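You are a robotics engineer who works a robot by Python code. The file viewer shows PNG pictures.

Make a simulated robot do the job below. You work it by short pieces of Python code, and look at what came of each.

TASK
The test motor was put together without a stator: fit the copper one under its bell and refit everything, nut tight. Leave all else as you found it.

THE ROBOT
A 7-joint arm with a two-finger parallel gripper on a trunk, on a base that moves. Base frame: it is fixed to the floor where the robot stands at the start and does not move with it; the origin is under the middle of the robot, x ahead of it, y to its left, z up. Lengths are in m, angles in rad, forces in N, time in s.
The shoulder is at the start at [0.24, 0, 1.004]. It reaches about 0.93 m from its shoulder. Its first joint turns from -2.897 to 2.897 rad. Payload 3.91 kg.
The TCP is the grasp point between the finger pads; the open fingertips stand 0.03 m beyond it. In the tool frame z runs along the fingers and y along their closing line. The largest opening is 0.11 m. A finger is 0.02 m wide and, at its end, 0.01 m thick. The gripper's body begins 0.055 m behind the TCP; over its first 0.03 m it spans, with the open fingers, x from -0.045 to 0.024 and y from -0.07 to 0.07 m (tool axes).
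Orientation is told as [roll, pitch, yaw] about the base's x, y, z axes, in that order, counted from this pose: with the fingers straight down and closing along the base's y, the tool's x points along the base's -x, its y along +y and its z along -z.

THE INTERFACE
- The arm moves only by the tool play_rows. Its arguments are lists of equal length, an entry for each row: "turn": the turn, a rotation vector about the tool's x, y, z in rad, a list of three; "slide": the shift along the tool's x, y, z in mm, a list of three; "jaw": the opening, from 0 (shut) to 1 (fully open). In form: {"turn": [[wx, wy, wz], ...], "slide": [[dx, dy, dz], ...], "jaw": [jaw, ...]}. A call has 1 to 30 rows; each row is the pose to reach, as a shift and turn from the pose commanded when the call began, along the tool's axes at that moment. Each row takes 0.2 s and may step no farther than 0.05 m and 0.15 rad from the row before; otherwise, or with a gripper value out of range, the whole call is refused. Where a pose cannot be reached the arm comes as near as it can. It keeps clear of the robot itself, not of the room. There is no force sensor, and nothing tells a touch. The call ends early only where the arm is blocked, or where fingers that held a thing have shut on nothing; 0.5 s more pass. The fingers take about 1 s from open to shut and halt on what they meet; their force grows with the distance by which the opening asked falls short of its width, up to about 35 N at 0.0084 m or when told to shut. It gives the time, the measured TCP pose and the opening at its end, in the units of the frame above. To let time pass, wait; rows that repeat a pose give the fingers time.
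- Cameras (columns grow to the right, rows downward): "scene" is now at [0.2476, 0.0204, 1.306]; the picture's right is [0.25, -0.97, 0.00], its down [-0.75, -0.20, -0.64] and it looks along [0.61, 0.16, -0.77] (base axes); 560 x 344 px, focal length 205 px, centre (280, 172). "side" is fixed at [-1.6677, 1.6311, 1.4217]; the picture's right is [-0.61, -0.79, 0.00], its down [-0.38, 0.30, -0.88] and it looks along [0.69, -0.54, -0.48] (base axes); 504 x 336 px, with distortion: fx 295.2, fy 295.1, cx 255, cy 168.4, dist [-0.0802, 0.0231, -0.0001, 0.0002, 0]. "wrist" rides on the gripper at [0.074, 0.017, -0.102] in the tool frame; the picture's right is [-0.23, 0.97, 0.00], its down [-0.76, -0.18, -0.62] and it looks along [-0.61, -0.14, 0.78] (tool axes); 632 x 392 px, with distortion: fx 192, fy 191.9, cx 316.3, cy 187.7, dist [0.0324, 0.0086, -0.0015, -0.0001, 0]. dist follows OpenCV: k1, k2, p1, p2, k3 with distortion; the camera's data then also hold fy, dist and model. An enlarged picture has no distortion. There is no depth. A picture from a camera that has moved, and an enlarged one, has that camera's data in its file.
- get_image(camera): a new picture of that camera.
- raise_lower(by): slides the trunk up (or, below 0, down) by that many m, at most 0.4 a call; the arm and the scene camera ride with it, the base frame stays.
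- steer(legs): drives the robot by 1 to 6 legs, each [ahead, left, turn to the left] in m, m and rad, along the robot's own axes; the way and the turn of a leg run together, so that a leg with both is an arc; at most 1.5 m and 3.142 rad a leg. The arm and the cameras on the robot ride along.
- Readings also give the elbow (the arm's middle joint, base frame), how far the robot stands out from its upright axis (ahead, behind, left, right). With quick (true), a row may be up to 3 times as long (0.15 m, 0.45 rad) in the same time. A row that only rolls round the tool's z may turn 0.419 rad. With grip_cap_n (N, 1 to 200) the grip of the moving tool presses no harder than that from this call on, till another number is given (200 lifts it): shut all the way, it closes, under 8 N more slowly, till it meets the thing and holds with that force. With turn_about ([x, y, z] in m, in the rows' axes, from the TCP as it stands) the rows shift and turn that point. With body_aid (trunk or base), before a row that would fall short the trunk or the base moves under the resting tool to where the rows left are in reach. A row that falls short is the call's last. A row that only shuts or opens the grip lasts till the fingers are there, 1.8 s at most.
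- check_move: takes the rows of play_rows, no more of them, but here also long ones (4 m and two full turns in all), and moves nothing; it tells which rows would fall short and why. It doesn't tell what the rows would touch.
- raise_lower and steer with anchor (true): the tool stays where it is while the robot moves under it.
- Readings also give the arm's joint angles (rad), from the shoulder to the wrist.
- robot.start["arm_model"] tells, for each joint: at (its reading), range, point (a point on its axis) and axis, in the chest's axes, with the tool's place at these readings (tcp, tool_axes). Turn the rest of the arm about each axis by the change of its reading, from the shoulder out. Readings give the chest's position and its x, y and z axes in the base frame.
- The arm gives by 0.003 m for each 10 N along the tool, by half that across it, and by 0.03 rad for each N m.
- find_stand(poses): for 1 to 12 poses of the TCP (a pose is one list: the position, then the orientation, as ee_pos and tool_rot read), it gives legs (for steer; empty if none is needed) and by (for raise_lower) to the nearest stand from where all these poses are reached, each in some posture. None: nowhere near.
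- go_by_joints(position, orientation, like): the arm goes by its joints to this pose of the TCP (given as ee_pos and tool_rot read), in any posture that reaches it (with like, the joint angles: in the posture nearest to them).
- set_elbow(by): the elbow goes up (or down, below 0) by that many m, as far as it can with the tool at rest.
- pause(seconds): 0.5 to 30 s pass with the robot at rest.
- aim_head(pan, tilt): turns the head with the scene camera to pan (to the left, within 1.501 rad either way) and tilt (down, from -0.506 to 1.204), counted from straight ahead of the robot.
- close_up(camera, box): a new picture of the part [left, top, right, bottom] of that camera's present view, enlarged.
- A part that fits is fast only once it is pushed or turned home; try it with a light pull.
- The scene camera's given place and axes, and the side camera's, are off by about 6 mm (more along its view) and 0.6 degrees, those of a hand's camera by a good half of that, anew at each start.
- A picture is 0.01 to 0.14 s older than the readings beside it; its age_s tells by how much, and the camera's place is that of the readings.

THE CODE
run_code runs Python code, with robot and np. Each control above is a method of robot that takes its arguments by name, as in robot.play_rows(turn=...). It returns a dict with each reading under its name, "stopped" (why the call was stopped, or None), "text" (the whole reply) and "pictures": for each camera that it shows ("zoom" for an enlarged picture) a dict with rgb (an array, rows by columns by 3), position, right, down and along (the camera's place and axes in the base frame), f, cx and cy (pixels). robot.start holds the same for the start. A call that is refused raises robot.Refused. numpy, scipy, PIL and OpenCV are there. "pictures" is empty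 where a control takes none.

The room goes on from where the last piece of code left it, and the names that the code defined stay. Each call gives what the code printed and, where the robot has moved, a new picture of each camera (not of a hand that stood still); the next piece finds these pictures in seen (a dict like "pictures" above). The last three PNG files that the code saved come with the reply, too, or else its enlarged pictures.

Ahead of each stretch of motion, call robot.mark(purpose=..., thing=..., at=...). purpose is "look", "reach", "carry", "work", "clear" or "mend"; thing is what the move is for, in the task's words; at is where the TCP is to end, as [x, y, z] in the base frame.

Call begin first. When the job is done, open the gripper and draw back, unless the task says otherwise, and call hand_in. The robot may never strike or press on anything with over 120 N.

Request:
begin()

```text
The code runs in /workdir/runs/start0.
time: 0.0
ee_pos: [0.4771, 0.0593, 1.0834]
tool_rot: [-0.001, 0.0, -0.001]
width: 0.1102
joint angles: [0.96, 1.85, -0.745, 2.246, -0.78, 1.958, -1.567]
elbow: [0.4518, -0.2656, 1.1272]
trunk travel left (down, up): [-0.519, 0.163]
robot x, y, heading: [-0.0033, -0.0038, 0.001]
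stands out: [0.541, 0.34, 0.34, 0.34]
chest position: [0.1403, 0.0008, 1.0036]
chest axes: [[1.0, 0.0, 0.0], [0.0, 1.0, 0.0], [0.0, 0.0, 1.0]]
head pan, tilt: [0.257, 0.881]
at 0 s; pictures: scene, wrist, side
```

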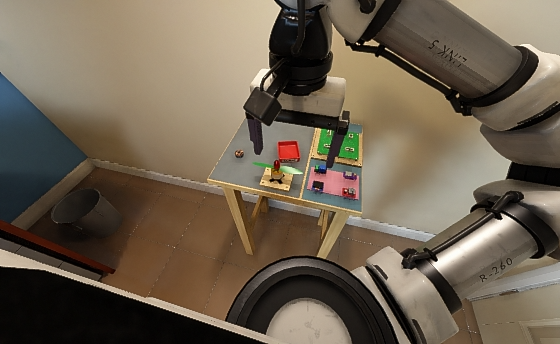

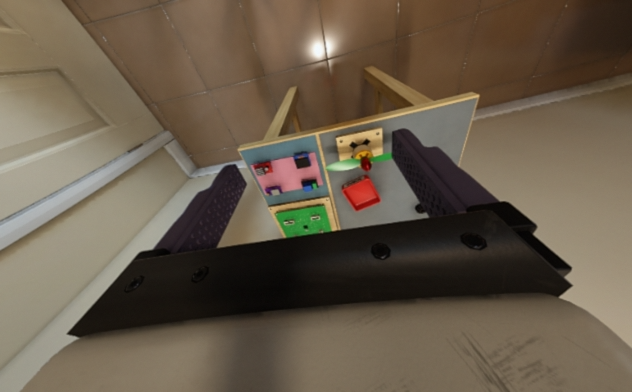

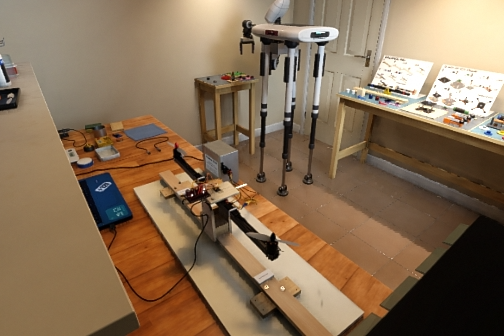

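```python
print(robot.start['text'])
print(robot.start['arm_model'])
from PIL import Image
def save(p,name,scale=1):
    im=Image.fromarray(p['rgb'] if isinstance(p,dict) else p)
    if scale!=1: im=im.resize((int(im.width*scale),int(im.height*scale)),Image.LANCZOS)
    im.save(name)
def cu(cam,box,name=None):
    r=robot.close_up(camera=cam,box=box)
    p=r['pictures']['zoom']
    if name: save(p,name)
    return p
z1=cu('scene',[200,110,370,225],'z1.png')
z2=cu('scene',[228,135,312,195],'z2.png')
z3=cu('wrist',[320,115,440,220],'z3.png')
for z in (z1,z2,z3): print({k:(v if k!='rgb' else v.shape) for k,v in z.items()})
```

```text
time: 0.0
ee_pos: [0.4771, 0.0593, 1.0834]
tool_rot: [-0.001, 0.0, -0.001]
width: 0.1102
joint angles: [0.96, 1.85, -0.745, 2.246, -0.78, 1.958, -1.567]
elbow: [0.4518, -0.2656, 1.1272]
trunk travel left (down, up): [-0.519, 0.163]
robot x, y, heading: [-0.0033, -0.0038, 0.001]
stands out: [0.541, 0.34, 0.34, 0.34]
chest position: [0.1403, 0.0008, 1.0036]
chest axes: [[1.0, 0.0, 0.0], [0.0, 1.0, 0.0], [0.0, 0.0, 1.0]]
head pan, tilt: [0.257, 0.881]
{'at': [0.95958, 1.8504, -0.74473, 2.24711, -0.78069, 1.95896, -1.56748], 'range': [[-2.86234, 2.86234], [-1.15192, 2.16421], [-2.56563, 2.56563], [0.03491, 2.56563], [-2.86234, 2.86234], [-2.00713, 2.00713], [-3.00197, 3.00197]], 'point': [[0.1, 0.0, 0.1], [0.1, 0.0, 0.0], [0.1596, -0.085, 0.0298], [0.314, -0.2638, 0.1243], [0.3385, -0.1666, 0.1911], [0.3378, 0.06, 0.2837], [0.3378, 0.06, 0.2137]], 'axis': [[0.0, 0.0, -1.0], [-0.819, -0.5738, 0.0], [0.5515, -0.7872, 0.276], [-0.7095, -0.2687, 0.6515], [-0.0031, 0.9256, 0.3784], [-1.0, -0.0033, 0.0], [0.0, -0.0001, -1.0]], 'slides': [False, False, False, False, False, False, False], 'tcp': [0.3378, 0.06, 0.0787], 'tool_axes': [[-1.0, 0.0, 0.0], [0.0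, 1.0, -0.0001], [0.0, -0.0001, -1.0]]}
{'position': array([0.2476, 0.0204, 1.306 ]), 'right': array([ 0.2546, -0.9671,  0.    ]), 'down': array([-0.7464, -0.1965, -0.6359]), 'along': array([ 0.6149,  0.1619, -0.7718]), 'f': 612.4, 'cx': 265.0, 'cy': 185.5, 'age_s': 0.029, 'rgb': (344, 560, 3)}
{'position': array([0.2476, 0.0204, 1.306 ]), 'right': array([ 0.2546, -0.9671,  0.    ]), 'down': array([-0.7464, -0.1965, -0.6359]), 'along': array([ 0.6149,  0.1619, -0.7718]), 'f': 1173.8, 'cx': 337.3, 'cy': 212.1, 'age_s': 0.029, 'rgb': (344, 560, 3)}
{'position': array([0.404 , 0.077 , 1.1848]), 'right': array([2.275e-01, 9.737e-01, 5.000e-04]), 'down': array([ 0.7628, -0.1786,  0.6215]), 'along': array([ 0.6053, -0.1411, -0.7834]), 'f': 715.5, 'cx': 82.0, 'cy': 269.1, 'age_s': 0.049, 'rgb': (389, 632, 3)}
at 0 s; pictures: z1.png, z2.png, z3.png
```

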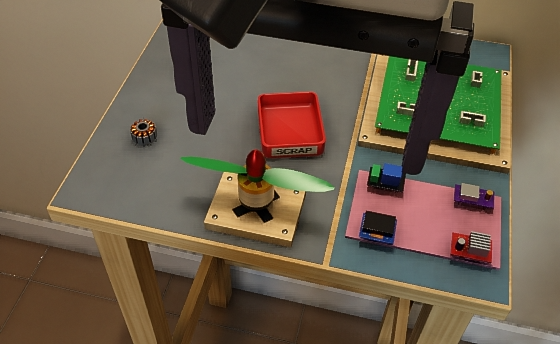

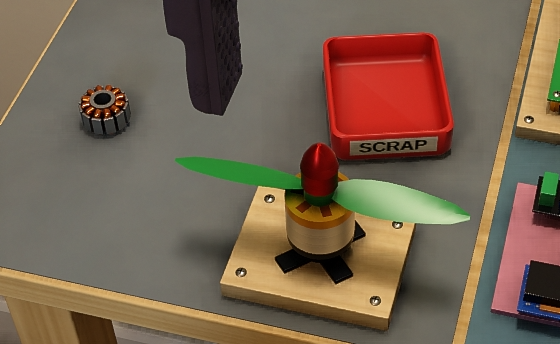

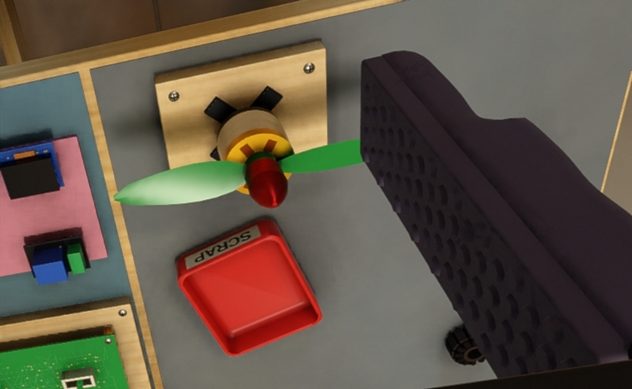

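```python
a1=cu('scene',[255,155,300,190]); save(a1,'z1.png',2)
a2=cu('scene',[225,142,255,165]); save(a2,'z2.png',2)
a3=cu('wrist',[340,135,390,180]); save(a3,'z3.png',2)
for z in (a1,a2,a3): print({k:(v if k!='rgb' else v.shape) for k,v in z.items()})
```

```text
{'position': array([0.2476, 0.0204, 1.306 ]), 'right': array([ 0.2546, -0.9671,  0.    ]), 'down': array([-0.7464, -0.1965, -0.6359]), 'along': array([ 0.6149,  0.1619, -0.7718]), 'f': 2012.3, 'cx': 304.6, 'cy': 167.1, 'age_s': 0.029, 'rgb': (344, 560, 3)}
{'position': array([0.2476, 0.0204, 1.306 ]), 'right': array([ 0.2546, -0.9671,  0.    ]), 'down': array([-0.7464, -0.1965, -0.6359]), 'along': array([ 0.6149,  0.1619, -0.7718]), 'f': 3062.2, 'cx': 878.3, 'cy': 448.7, 'age_s': 0.029, 'rgb': (344, 560, 3)}
{'position': array([0.404 , 0.077 , 1.1848]), 'right': array([2.275e-01, 9.737e-01, 5.000e-04]), 'down': array([ 0.7628, -0.1786,  0.6215]), 'along': array([ 0.6053, -0.1411, -0.7834]), 'f': 1667.7, 'cx': -105.4, 'cy': 455.9, 'age_s': 0.049, 'rgb': (389, 632, 3)}
at 0 s; pictures: z1.png, z2.png, z3.png
```

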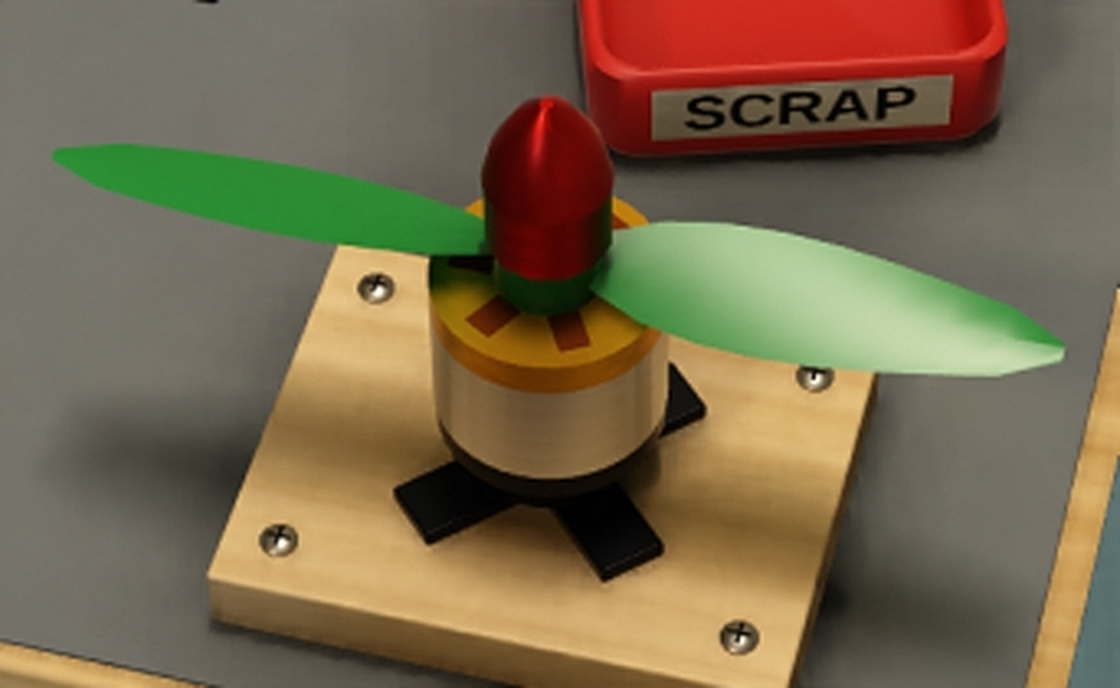

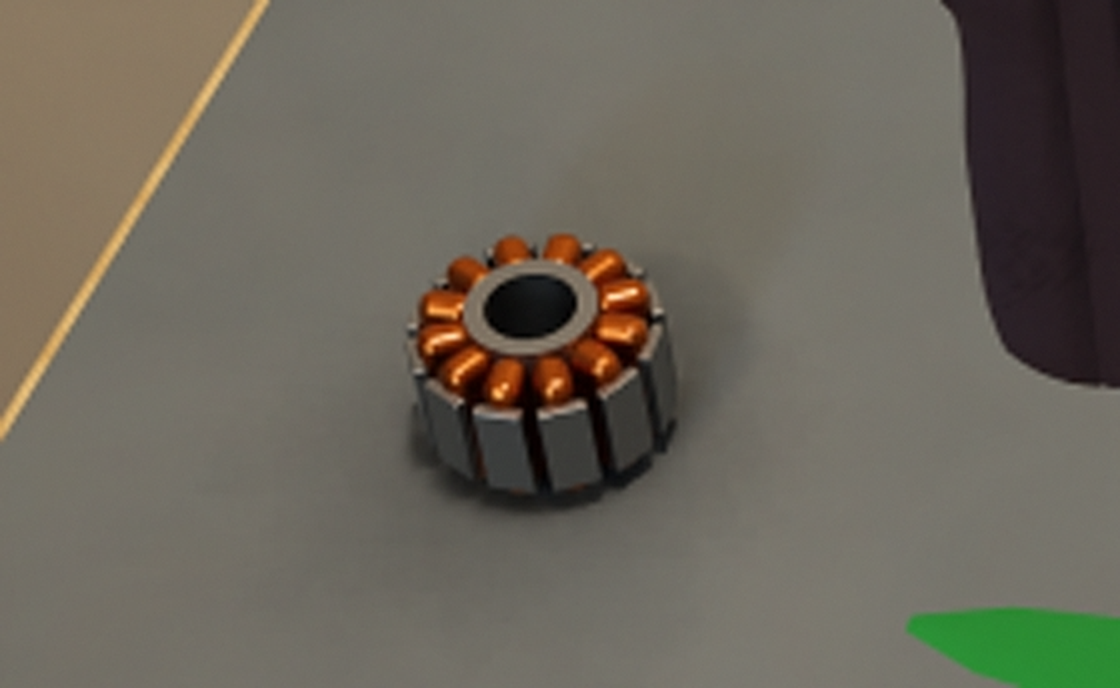

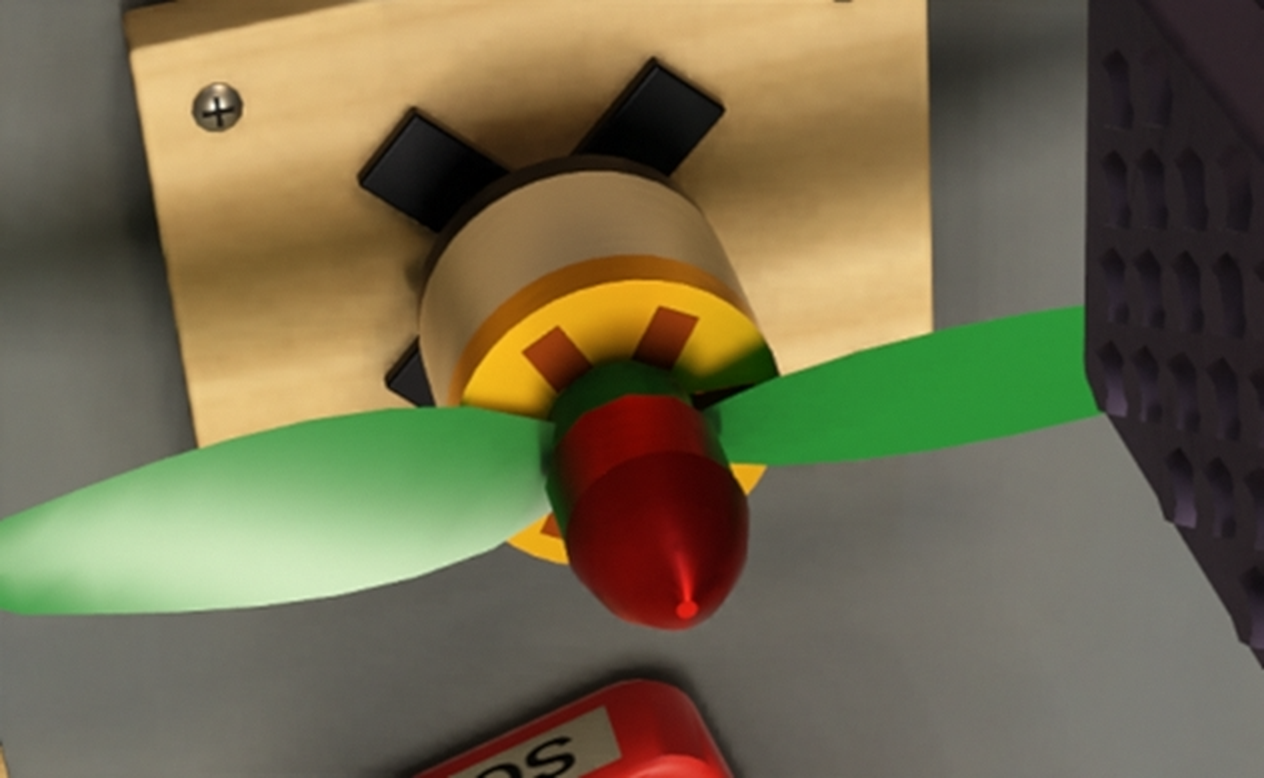

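```python
def ray(p,u,v):
    d=np.array(p['right'])*(u-p['cx'])/p['f']+np.array(p['down'])*(v-p['cy'])/p['f']+np.array(p['along'])
    return np.array(p['position'],float),d/np.linalg.norm(d)
def tri(rays):
    A=np.zeros((3,3));b=np.zeros(3)
    for o,d in rays:
        M=np.eye(3)-np.outer(d,d);A+=M;b+=M@o
    x=np.linalg.solve(A,b)
    return x,[float(np.linalg.norm(np.cross(x-o,d))) for o,d in rays]
def onz(p,u,v,z):
    o,d=ray(p,u,v);return o+d*(z-o[2])/d[2]
def proj(p,X):
    r=np.array(X)-p['position'];zz=r@p['along']
    return np.array([p['cx']+p['f']*(r@p['right'])/zz,p['cy']+p['f']*(r@p['down'])/zz])
np.set_printoptions(precision=4,suppress=True)
print('tip',tri([ray(a1,547/2,103/2),ray(a3,687/2,609/2)]))
print('screw fr',tri([ray(a1,739/2,637/2),ray(a3,217/2,107/2)]))
print('screw fl',tri([ray(a1,278/2,540/2),ray(z3,309,68)]))
print('cross',tri([ray(a1,604/2,575/2),ray(a3,415/2,110/2)]))
print('cross2',tri([ray(a1,428/2,539/2),ray(a3,655/2,60/2)]))
print('prop tip r',tri([ray(a1,1064/2,352/2),ray(z3,114,200)]))
s1=cu('side',[185,55,275,115]); save(s1,'z1.png',2)
s2=cu('side',[170,0,370,210]); save(s2,'z2.png',2)
w1=cu('wrist',[225,75,495,245]); save(w1,'z3.png',2)
for z in (s1,s2,w1): print({k:(v if k!='rgb' else v.shape) for k,v in z.items()})
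```

```text
tip (array([0.5991, 0.1217, 0.9106]), [0.00013999921129486702, 0.00013999921129474475])
screw fr (array([0.572 , 0.0869, 0.8369]), [0.00015971382587394846, 0.0001597138258739351])
screw fl (array([0.5736, 0.1565, 0.8341]), [0.00032117647428029077, 0.000321176474280174])
cross (array([0.5771, 0.1082, 0.8376]), [0.00028268469124097945, 0.0002826846912409908])
cross2 (array([0.578 , 0.1349, 0.836 ]), [0.0003211552851527377, 0.00032115528515271594])
prop tip r (array([0.5977, 0.0485, 0.8829]), [0.0003051628411829484, 0.00030516284118293547])
{'position': array([-1.6677,  1.6311,  1.4217]), 'right': array([-0.6128, -0.7902,  0.    ]), 'down': array([-0.3814,  0.2958, -0.8758]), 'along': array([ 0.6921, -0.5367, -0.4826]), 'f': 1585.9, 'cx': 388.7, 'cy': 619.2, 'age_s': 0.047, 'rgb': (332, 504, 3)}
{'position': array([-1.6677,  1.6311,  1.4217]), 'right': array([-0.6128, -0.7902,  0.    ]), 'down': array([-0.3814,  0.2958, -0.8758]), 'along': array([ 0.6921, -0.5367, -0.4826]), 'f': 451.8, 'cx': 227.9, 'cy': 267.1, 'age_s': 0.047, 'rgb': (332, 504, 3)}
{'position': array([0.404 , 0.077 , 1.1848]), 'right': array([0.2275, 0.9737, 0.0005]), 'down': array([ 0.7628, -0.1786,  0.6215]), 'along': array([ 0.6053, -0.1411, -0.7834]), 'f': 444.8, 'cx': 220.3, 'cy': 256.9, 'age_s': 0.049, 'rgb': (389, 632, 3)}
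at 0 s; pictures: z1.png, z2.png, z3.png
```

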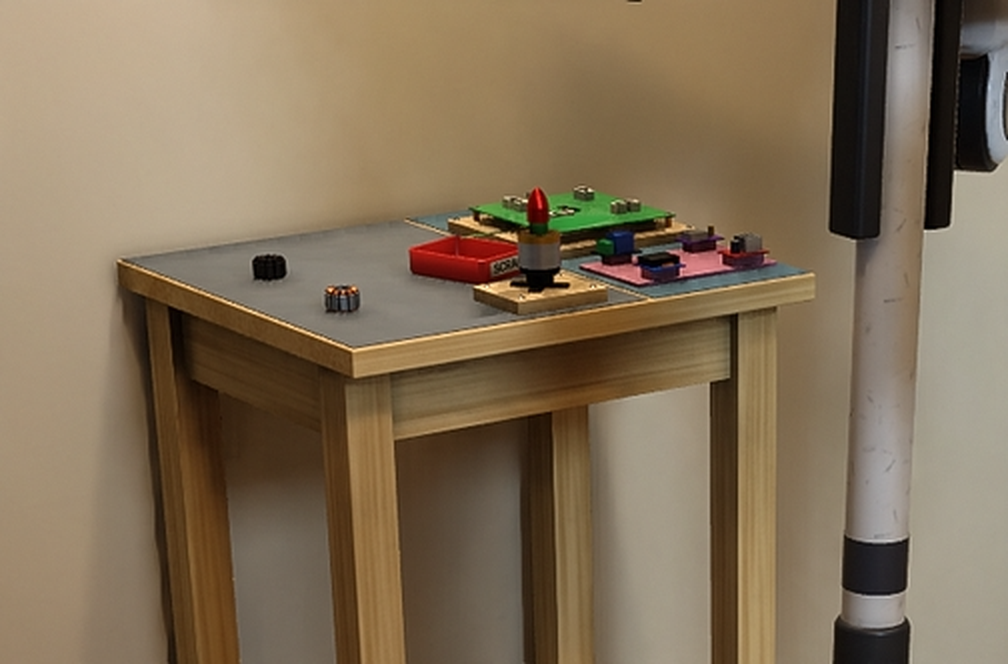

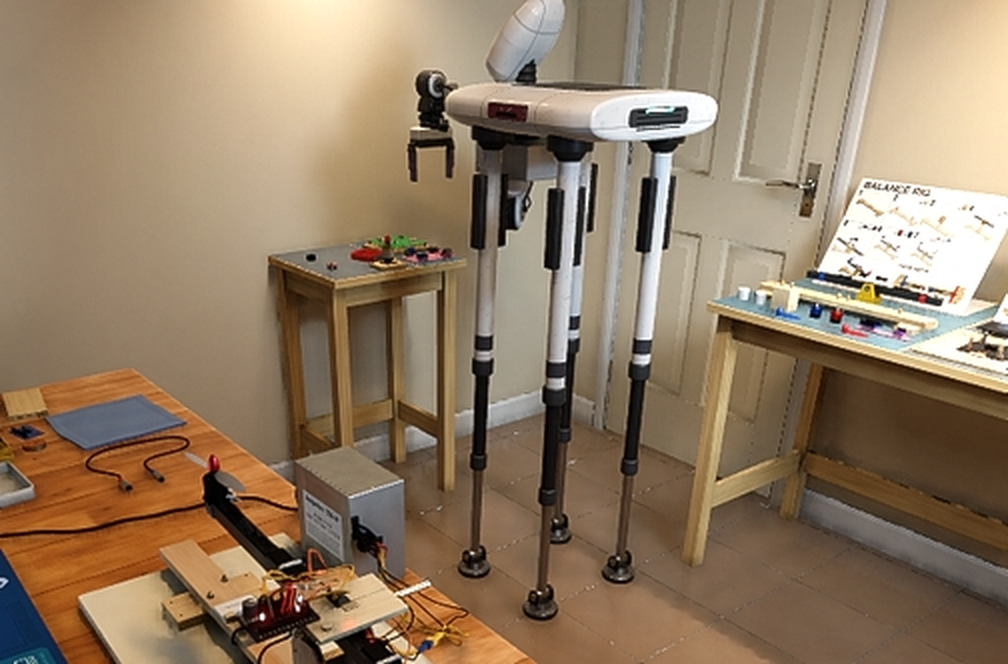

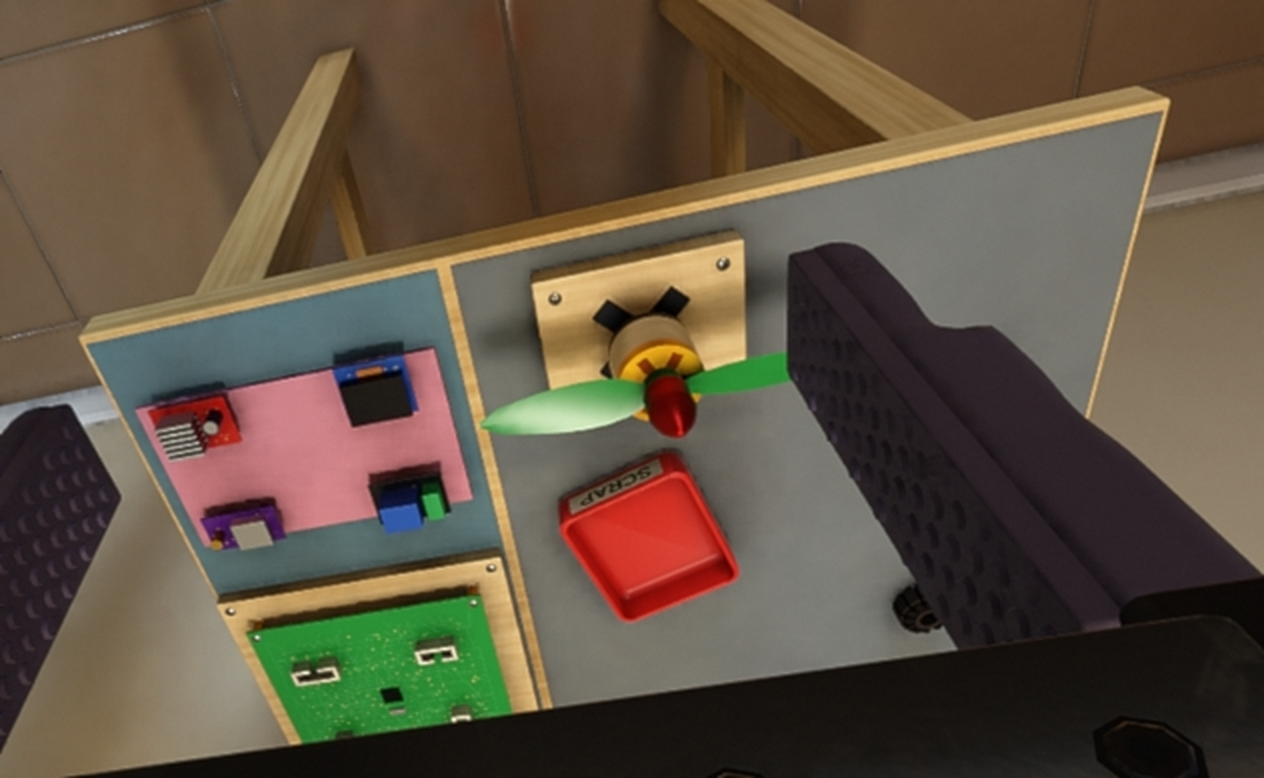

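```python
s3=cu('side',[221,68,247,86]); save(s3,'z1.png',2)
s4=cu('side',[203,72,227,88]); save(s4,'z2.png',2)
b1=cu('scene',[200,110,370,225]); save(b1,'z3.png',2)
for z in (s3,s4,b1): print({k:(v if k!='rgb' else v.shape) for k,v in z.items()})
print('tip',tri([ray(a1,547/2,103/2),ray(a3,687/2,609/2),ray(s1,538/2,187/2)]))
```

```text
{'position': array([-1.6677,  1.6311,  1.4217]), 'right': array([-0.6128, -0.7902,  0.    ]), 'down': array([-0.3814,  0.2958, -0.8758]), 'along': array([ 0.6921, -0.5367, -0.4826]), 'f': 4355.1, 'cx': 564.5, 'cy': 1525.9, 'age_s': 0.047, 'rgb': (332, 504, 3)}
{'position': array([-1.6677,  1.6311,  1.4217]), 'right': array([-0.6128, -0.7902,  0.    ]), 'down': array([-0.3814,  0.2958, -0.8758]), 'along': array([ 0.6921, -0.5367, -0.4826]), 'f': 4355.1, 'cx': 847.8, 'cy': 1481.9, 'age_s': 0.047, 'rgb': (332, 504, 3)}
{'position': array([0.2476, 0.0204, 1.306 ]), 'right': array([ 0.2546, -0.9671,  0.    ]), 'down': array([-0.7464, -0.1965, -0.6359]), 'along': array([ 0.6149,  0.1619, -0.7718]), 'f': 612.4, 'cx': 265.0, 'cy': 185.5, 'age_s': 0.029, 'rgb': (344, 560, 3)}
tip (array([0.5967, 0.1219, 0.9158]), [0.0020731738636428115, 0.0013634482141717614, 0.0034275461944100892])
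at 0 s; pictures: z1.png, z2.png, z3.png
```

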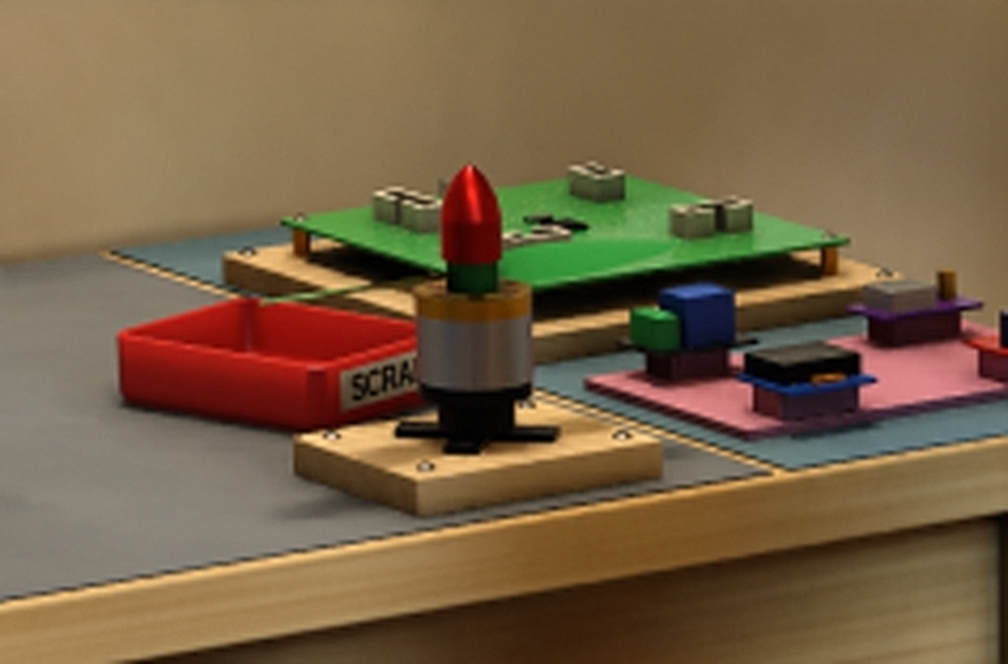

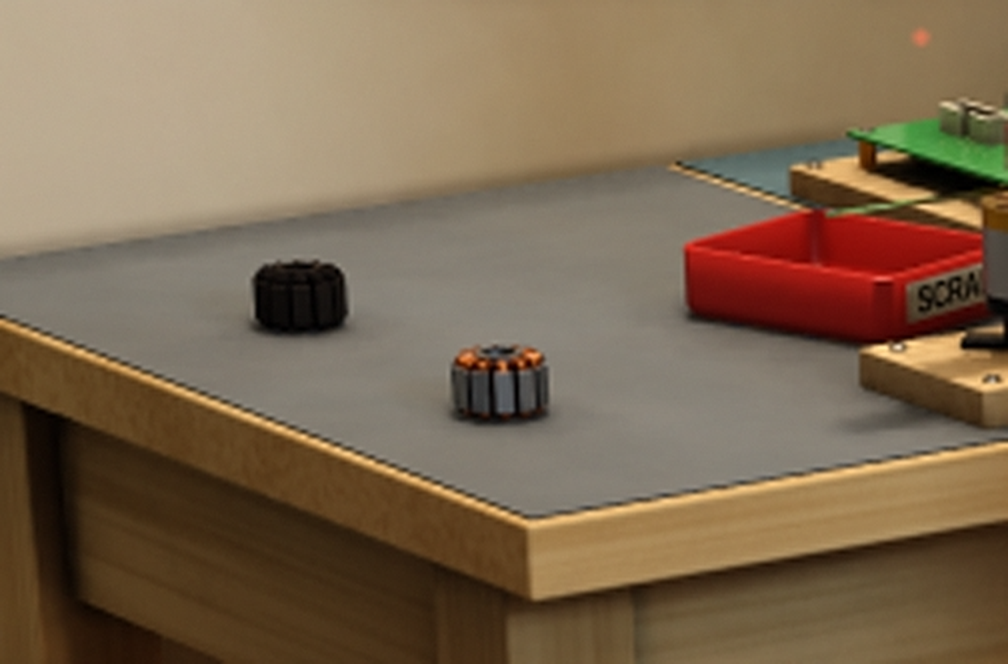

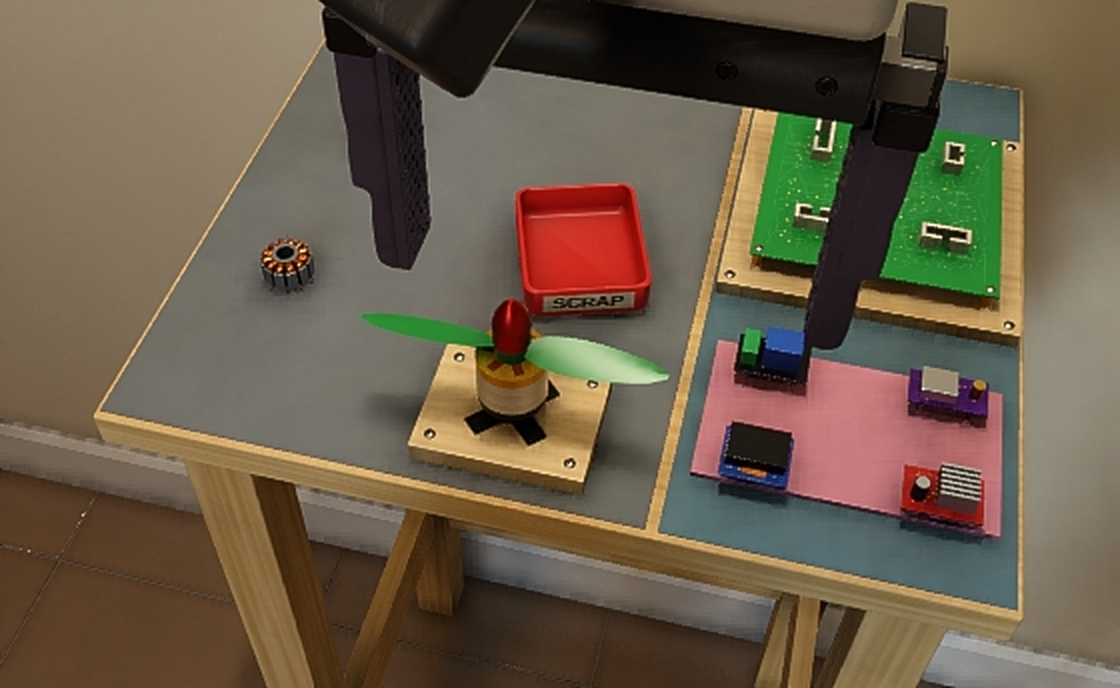

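```python
def gam(p,g=0.55):
    a=p['rgb'] if isinstance(p,dict) else p
    return (255*(a/255.)**g).astype(np.uint8)
n1=cu('wrist',[354,150,378,173]); save(gam(n1),'z1.png',2)
n2=cu('scene',[268,157,286,180]); save(gam(n2),'z2.png',2)
for z in (n1,n2): print({k:(v if k!='rgb' else v.shape) for k,v in z.items()})
print([m for m in dir(robot) if not m.startswith('_')])
print(robot.start.keys())
print({k:v for k,v in robot.start['pictures']['wrist'].items() if k!='rgb'})
```

```text
{'position': array([0.404 , 0.077 , 1.1848]), 'right': array([0.2275, 0.9737, 0.0005]), 'down': array([ 0.7628, -0.1786,  0.6215]), 'along': array([ 0.6053, -0.1411, -0.7834]), 'f': 3007.3, 'cx': -459.7, 'cy': 603.2, 'age_s': 0.049, 'rgb': (389, 632, 3)}
{'position': array([0.2476, 0.0204, 1.306 ]), 'right': array([ 0.2546, -0.9671,  0.    ]), 'down': array([-0.7464, -0.1965, -0.6359]), 'along': array([ 0.6149,  0.1619, -0.7718]), 'f': 3062.2, 'cx': 324.9, 'cy': 224.3, 'age_s': 0.029, 'rgb': (344, 560, 3)}
['Refused', 'start']
dict_keys(['stopped', 'text', 'time', 'ee_pos', 'tool_rot', 'width', 'joint angles', 'elbow', 'trunk travel left (down, up)', 'robot x, y, heading', 'stands out', 'chest position', 'chest axes', 'head pan, tilt', 'pictures', 'arm_model'])
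{'position': array([0.404 , 0.077 , 1.1848]), 'right': array([0.2275, 0.9737, 0.0005]), 'down': array([ 0.7628, -0.1786,  0.6215]), 'along': array([ 0.6053, -0.1411, -0.7834]), 'f': 192.0, 'cx': 316.3, 'cy': 187.7, 'fy': 191.9, 'dist': array([ 0.0324,  0.0086, -0.0015, -0.0001,  0.    ]), 'model': 'radial', 'age_s': 0.049}
at 0 s; pictures: z1.png, z2.png
```

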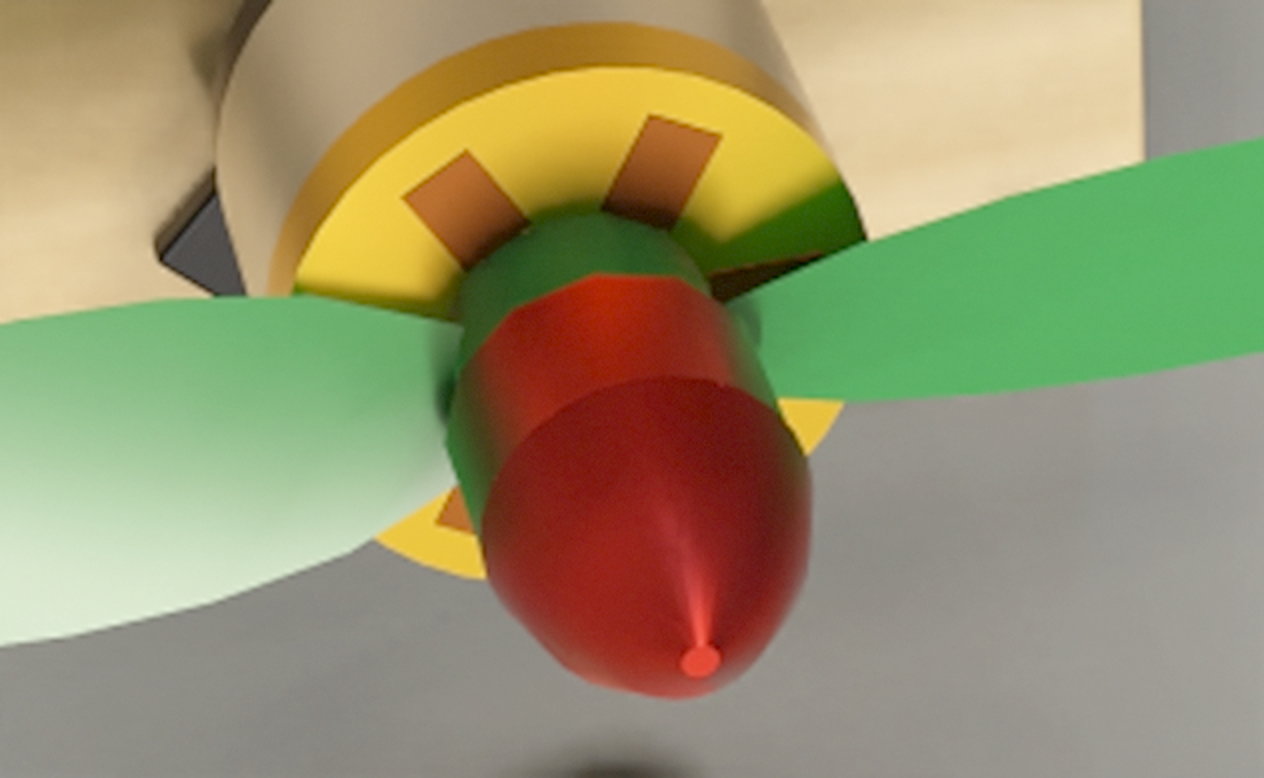

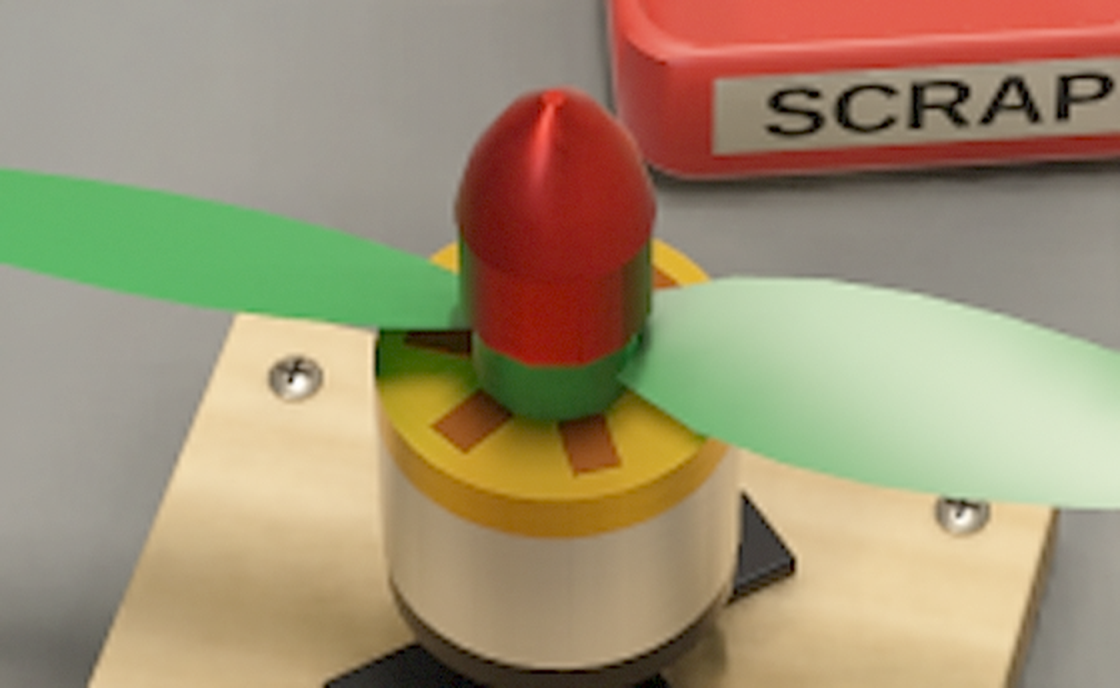

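```python
from scipy.spatial.transform import Rotation as Rot
import cv2
R0=np.diag([-1.,1,-1])
def Rof(rpy): return Rot.from_euler('xyz',rpy).as_matrix()@R0
def Ryaw(y): return Rof([0,0,y])
S={'p':np.array(robot.start['ee_pos'],float),'yaw':-0.001,'jaw':1.0,'last':robot.start}
LOG=[]
def mkrows(ps,ys,js):
    R=Ryaw(S['yaw'])
    sl=[(R.T@(np.array(p)-S['p'])*1000).tolist() for p in ps]
    tu=[]
    for y in ys:
        d=-(y-S['yaw'])
        tu.append([0.,0.,float(d)])
    return dict(turn=tu,slide=sl,jaw=[float(j) for j in js])
def path(wps,v=0.03,w=0.14,ease=True):
    # wps: list of (pos,yaw,jaw); returns rows along a polyline
    P=[S['p']]+[np.array(a[0],float) for a in wps];Y=[S['yaw']]+[a[1] for a in wps];J=[S['jaw']]+[a[2] for a in wps]
    T=[0]
    for i in range(1,len(P)):
        vv=wps[i-1][3] if len(wps[i-1])>3 else v
        T.append(T[-1]+max(np.linalg.norm(P[i]-P[i-1])/vv,abs(Y[i]-Y[i-1])/w,0.3))
    n=int(np.ceil(T[-1]-1e-9));t=np.linspace(0,T[-1],n+1)[1:]
    P=np.array(P)
    return [np.array([np.interp(x,T,P[:,k]) for k in range(3)]) for x in t],list(np.interp(t,T,Y)),list(np.interp(t,T,J))
def show(r):
    print('t',r['time'],'ee',np.array(r['ee_pos']),'d(mm)',np.round((np.array(r['ee_pos'])-S['p'])*1000,1),'rot',np.array(r['tool_rot']),'yawcmd %.3f (%.3f)'%(S['yaw'],(S['yaw']+np.pi)%(2*np.pi)-np.pi),'w',r['width'],'q',np.array(r['joint angles']),'stop',r['stopped'])
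def play(ps,ys,js,**kw):
    r=None
    for i in range(0,len(ps),30):
        r=robot.play_rows(**mkrows(ps[i:i+30],ys[i:i+30],js[i:i+30]),**kw)
        S['p']=np.array(ps[i:i+30][-1],float);S['yaw']=float(ys[i:i+30][-1]);S['jaw']=float(js[i:i+30][-1]);S['last']=r
        LOG.append((S['p'].copy(),S['yaw'],r))
        show(r)
        if r['stopped']: print(r['text']); break
    return r
def go(wps,v=0.03,w=0.14,**kw): return play(*path(wps,v,w),**kw)
def chk(wps,v=0.05,w=0.15):
    a=path(wps,v,w); k=max(1,int(np.ceil(len(a[0])/30)))
    a=[x[::-1][::k][::-1] for x in a]
    print(robot.check_move(**mkrows(*a))['text'])
_cu=cu
def cu(cam,box,name=None,g=1.0,sc=2):
    p=dict(robot.close_up(camera=cam,box=[int(round(b)) for b in box])['pictures']['zoom'])
    p['cam']=cam;p['ee']=np.array(S['last']['ee_pos']);p['rot']=np.array(S['last']['tool_rot']);p['cmd']=(S['p'].copy(),S['yaw'])
    if name: save(gam(p,g),name,sc)
    return p
for p,c in ((z1,'scene'),(z2,'scene'),(z3,'wrist'),(a1,'scene'),(a2,'scene'),(a3,'wrist'),(s1,'side'),(s3,'side'),(s4,'side'),(w1,'wrist'),(b1,'scene'),(n1,'wrist'),(n2,'scene')):
    p['cam']=c;p['ee']=np.array(robot.start['ee_pos']);p['rot']=np.array(robot.start['tool_rot']);p['cmd']=(S['p'].copy(),S['yaw'])
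chk([([0.599,0.122,0.98],-3.0,0.5)])
chk([([0.599,0.122,0.98],-4.2,0.5),([0.599,0.122,0.92],-4.2,0.5)])
w2=cu('wrist',[330,120,395,180],'z1.png')
f1=cu('wrist',[380,115,470,215],'z2.png',0.6)
f2=cu('wrist',[170,150,260,250],'z3.png',0.6)
```

```text
every row is in reach
every row is in reach
at 0 s; pictures: scene, wrist, side, z1.png, z2.png, z3.png
```

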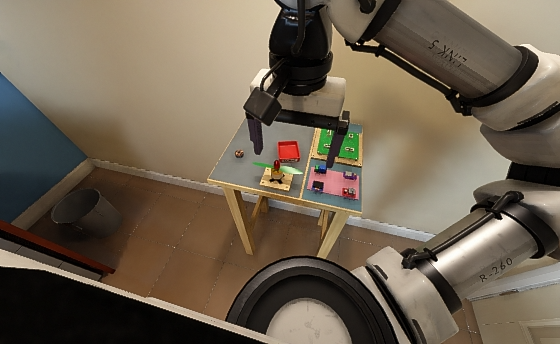

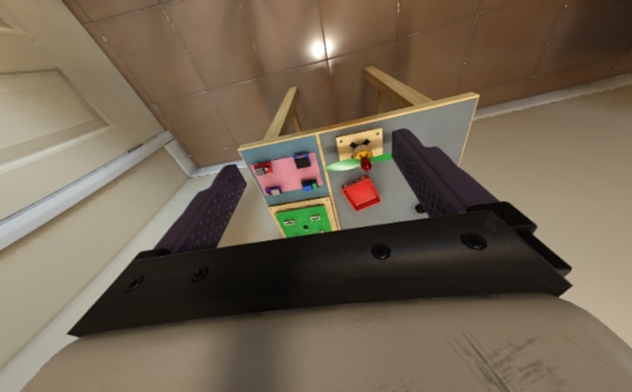

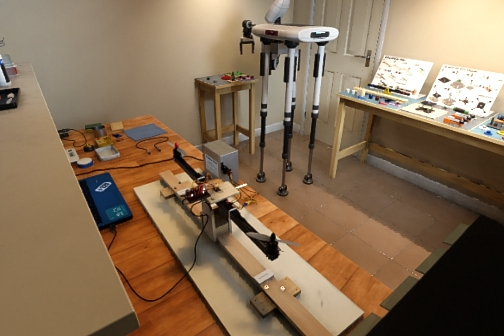

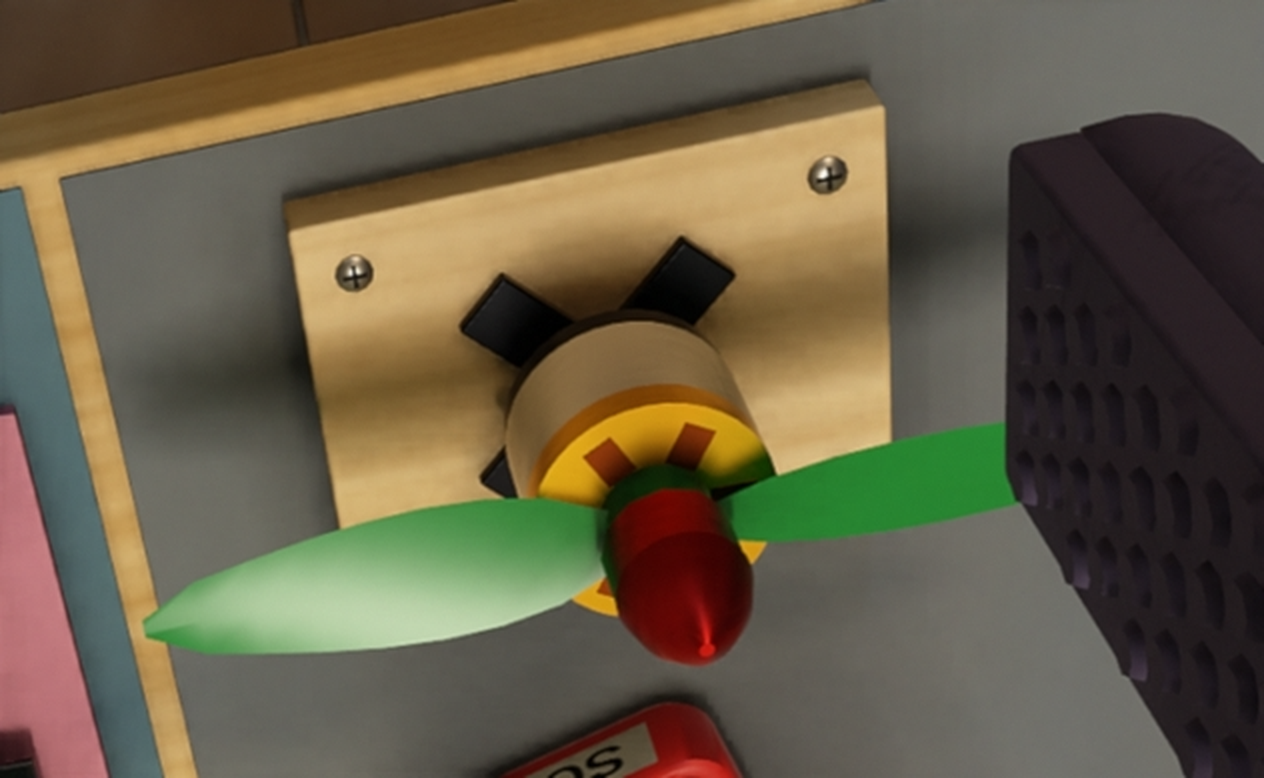

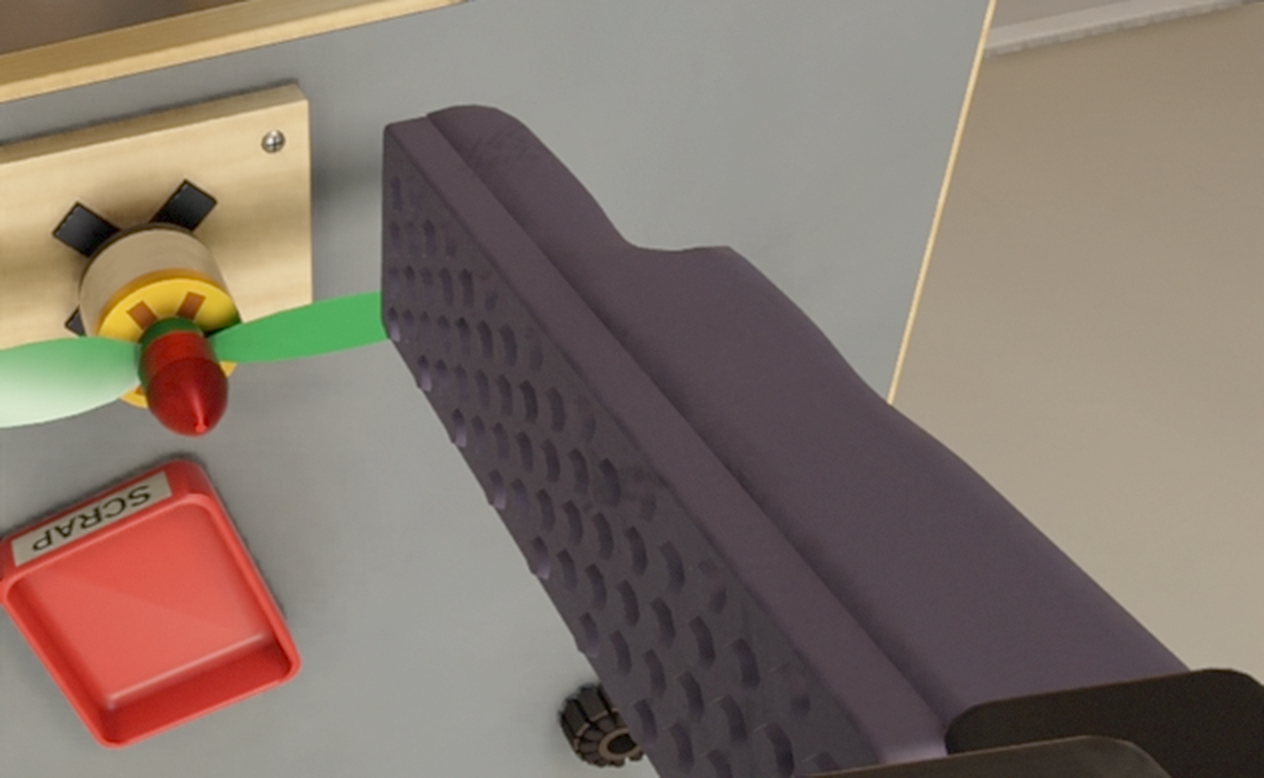

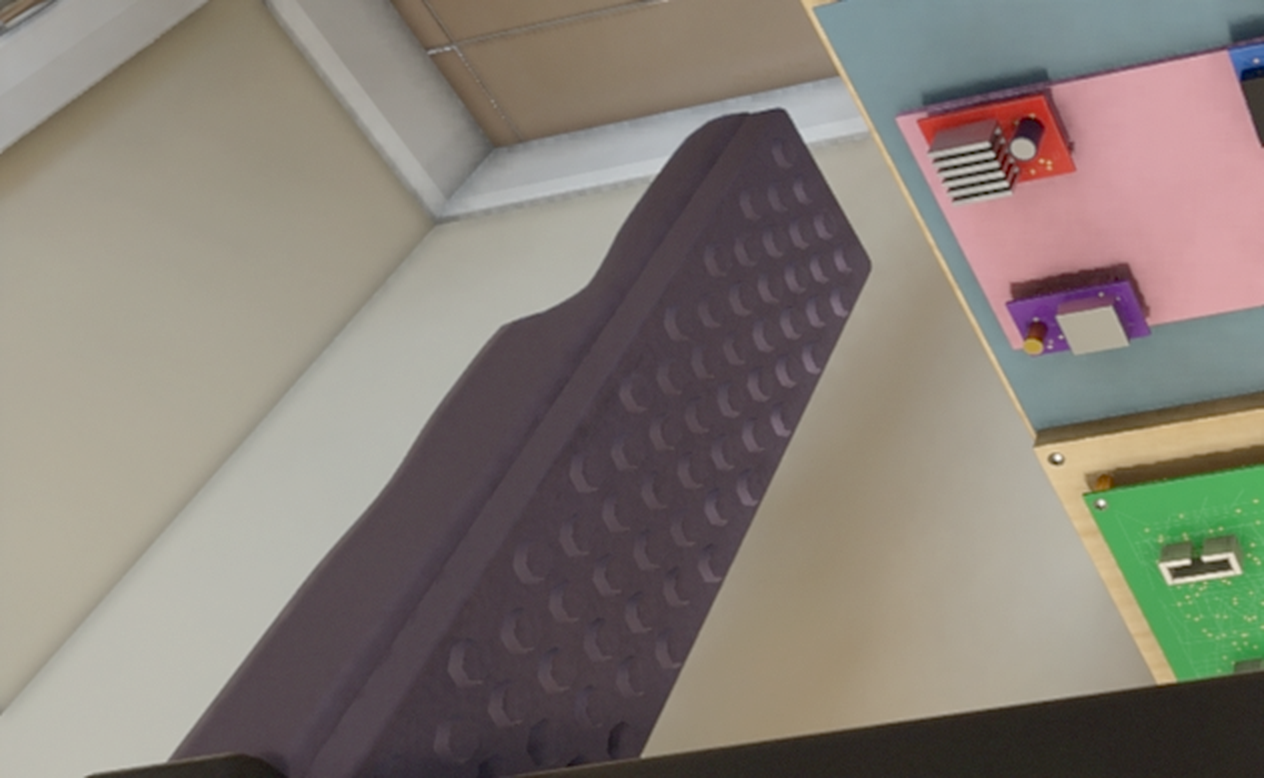

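```python
def totool(p,X): return Rof(p['rot']).T@(np.array(X)-p['ee'])
for p,uv,y in ((f1,(384,126),.0551),(f1,(383,331),.0551),(f2,(784,107),-.0551),(f2,(872,266),-.0551)):
    o,d=ray(p,uv[0]/2,uv[1]/2);o=totool(p,o);d=Rof(p['rot']).T@d
    print(o+d*(y-o[1])/d[1], o+d*(0.03-o[2])/d[2])
robot.mark(purpose='reach',thing='nut',at=[0.599,0.122,0.918])
r=go([([0.575,0.110,1.005],-1.6,0.75)])
c1=cu('wrist',[250,120,400,250],'z1.png')
c1s=cu('scene',[255,155,300,200],'z2.png')
c1t=cu('scene',[200,110,370,225],'z3.png')
```

```text
[0.0126 0.0551 0.0222] [0.0088 0.0575 0.03  ]
[-0.0075  0.0551  0.0219] [-0.0129  0.0576  0.03  ]
[ 0.0155 -0.0551  0.0178] [ 0.0096 -0.0625  0.03  ]
[-0.0031 -0.0551  0.0174] [-0.0112 -0.0628  0.03  ]
t 3.0 ee [0.5779 0.1099 1.0037] d(mm) [ 2.9 -0.1 -1.3] rot [-0.005 -0.004 -1.603] yawcmd -1.600 (-1.600) w 0.0821 q [ 0.878  1.962 -1.169  2.133 -1.023  1.677 -0.173] stop None
at 3 s; pictures: scene, wrist, side, z1.png, z2.png, z3.png
```

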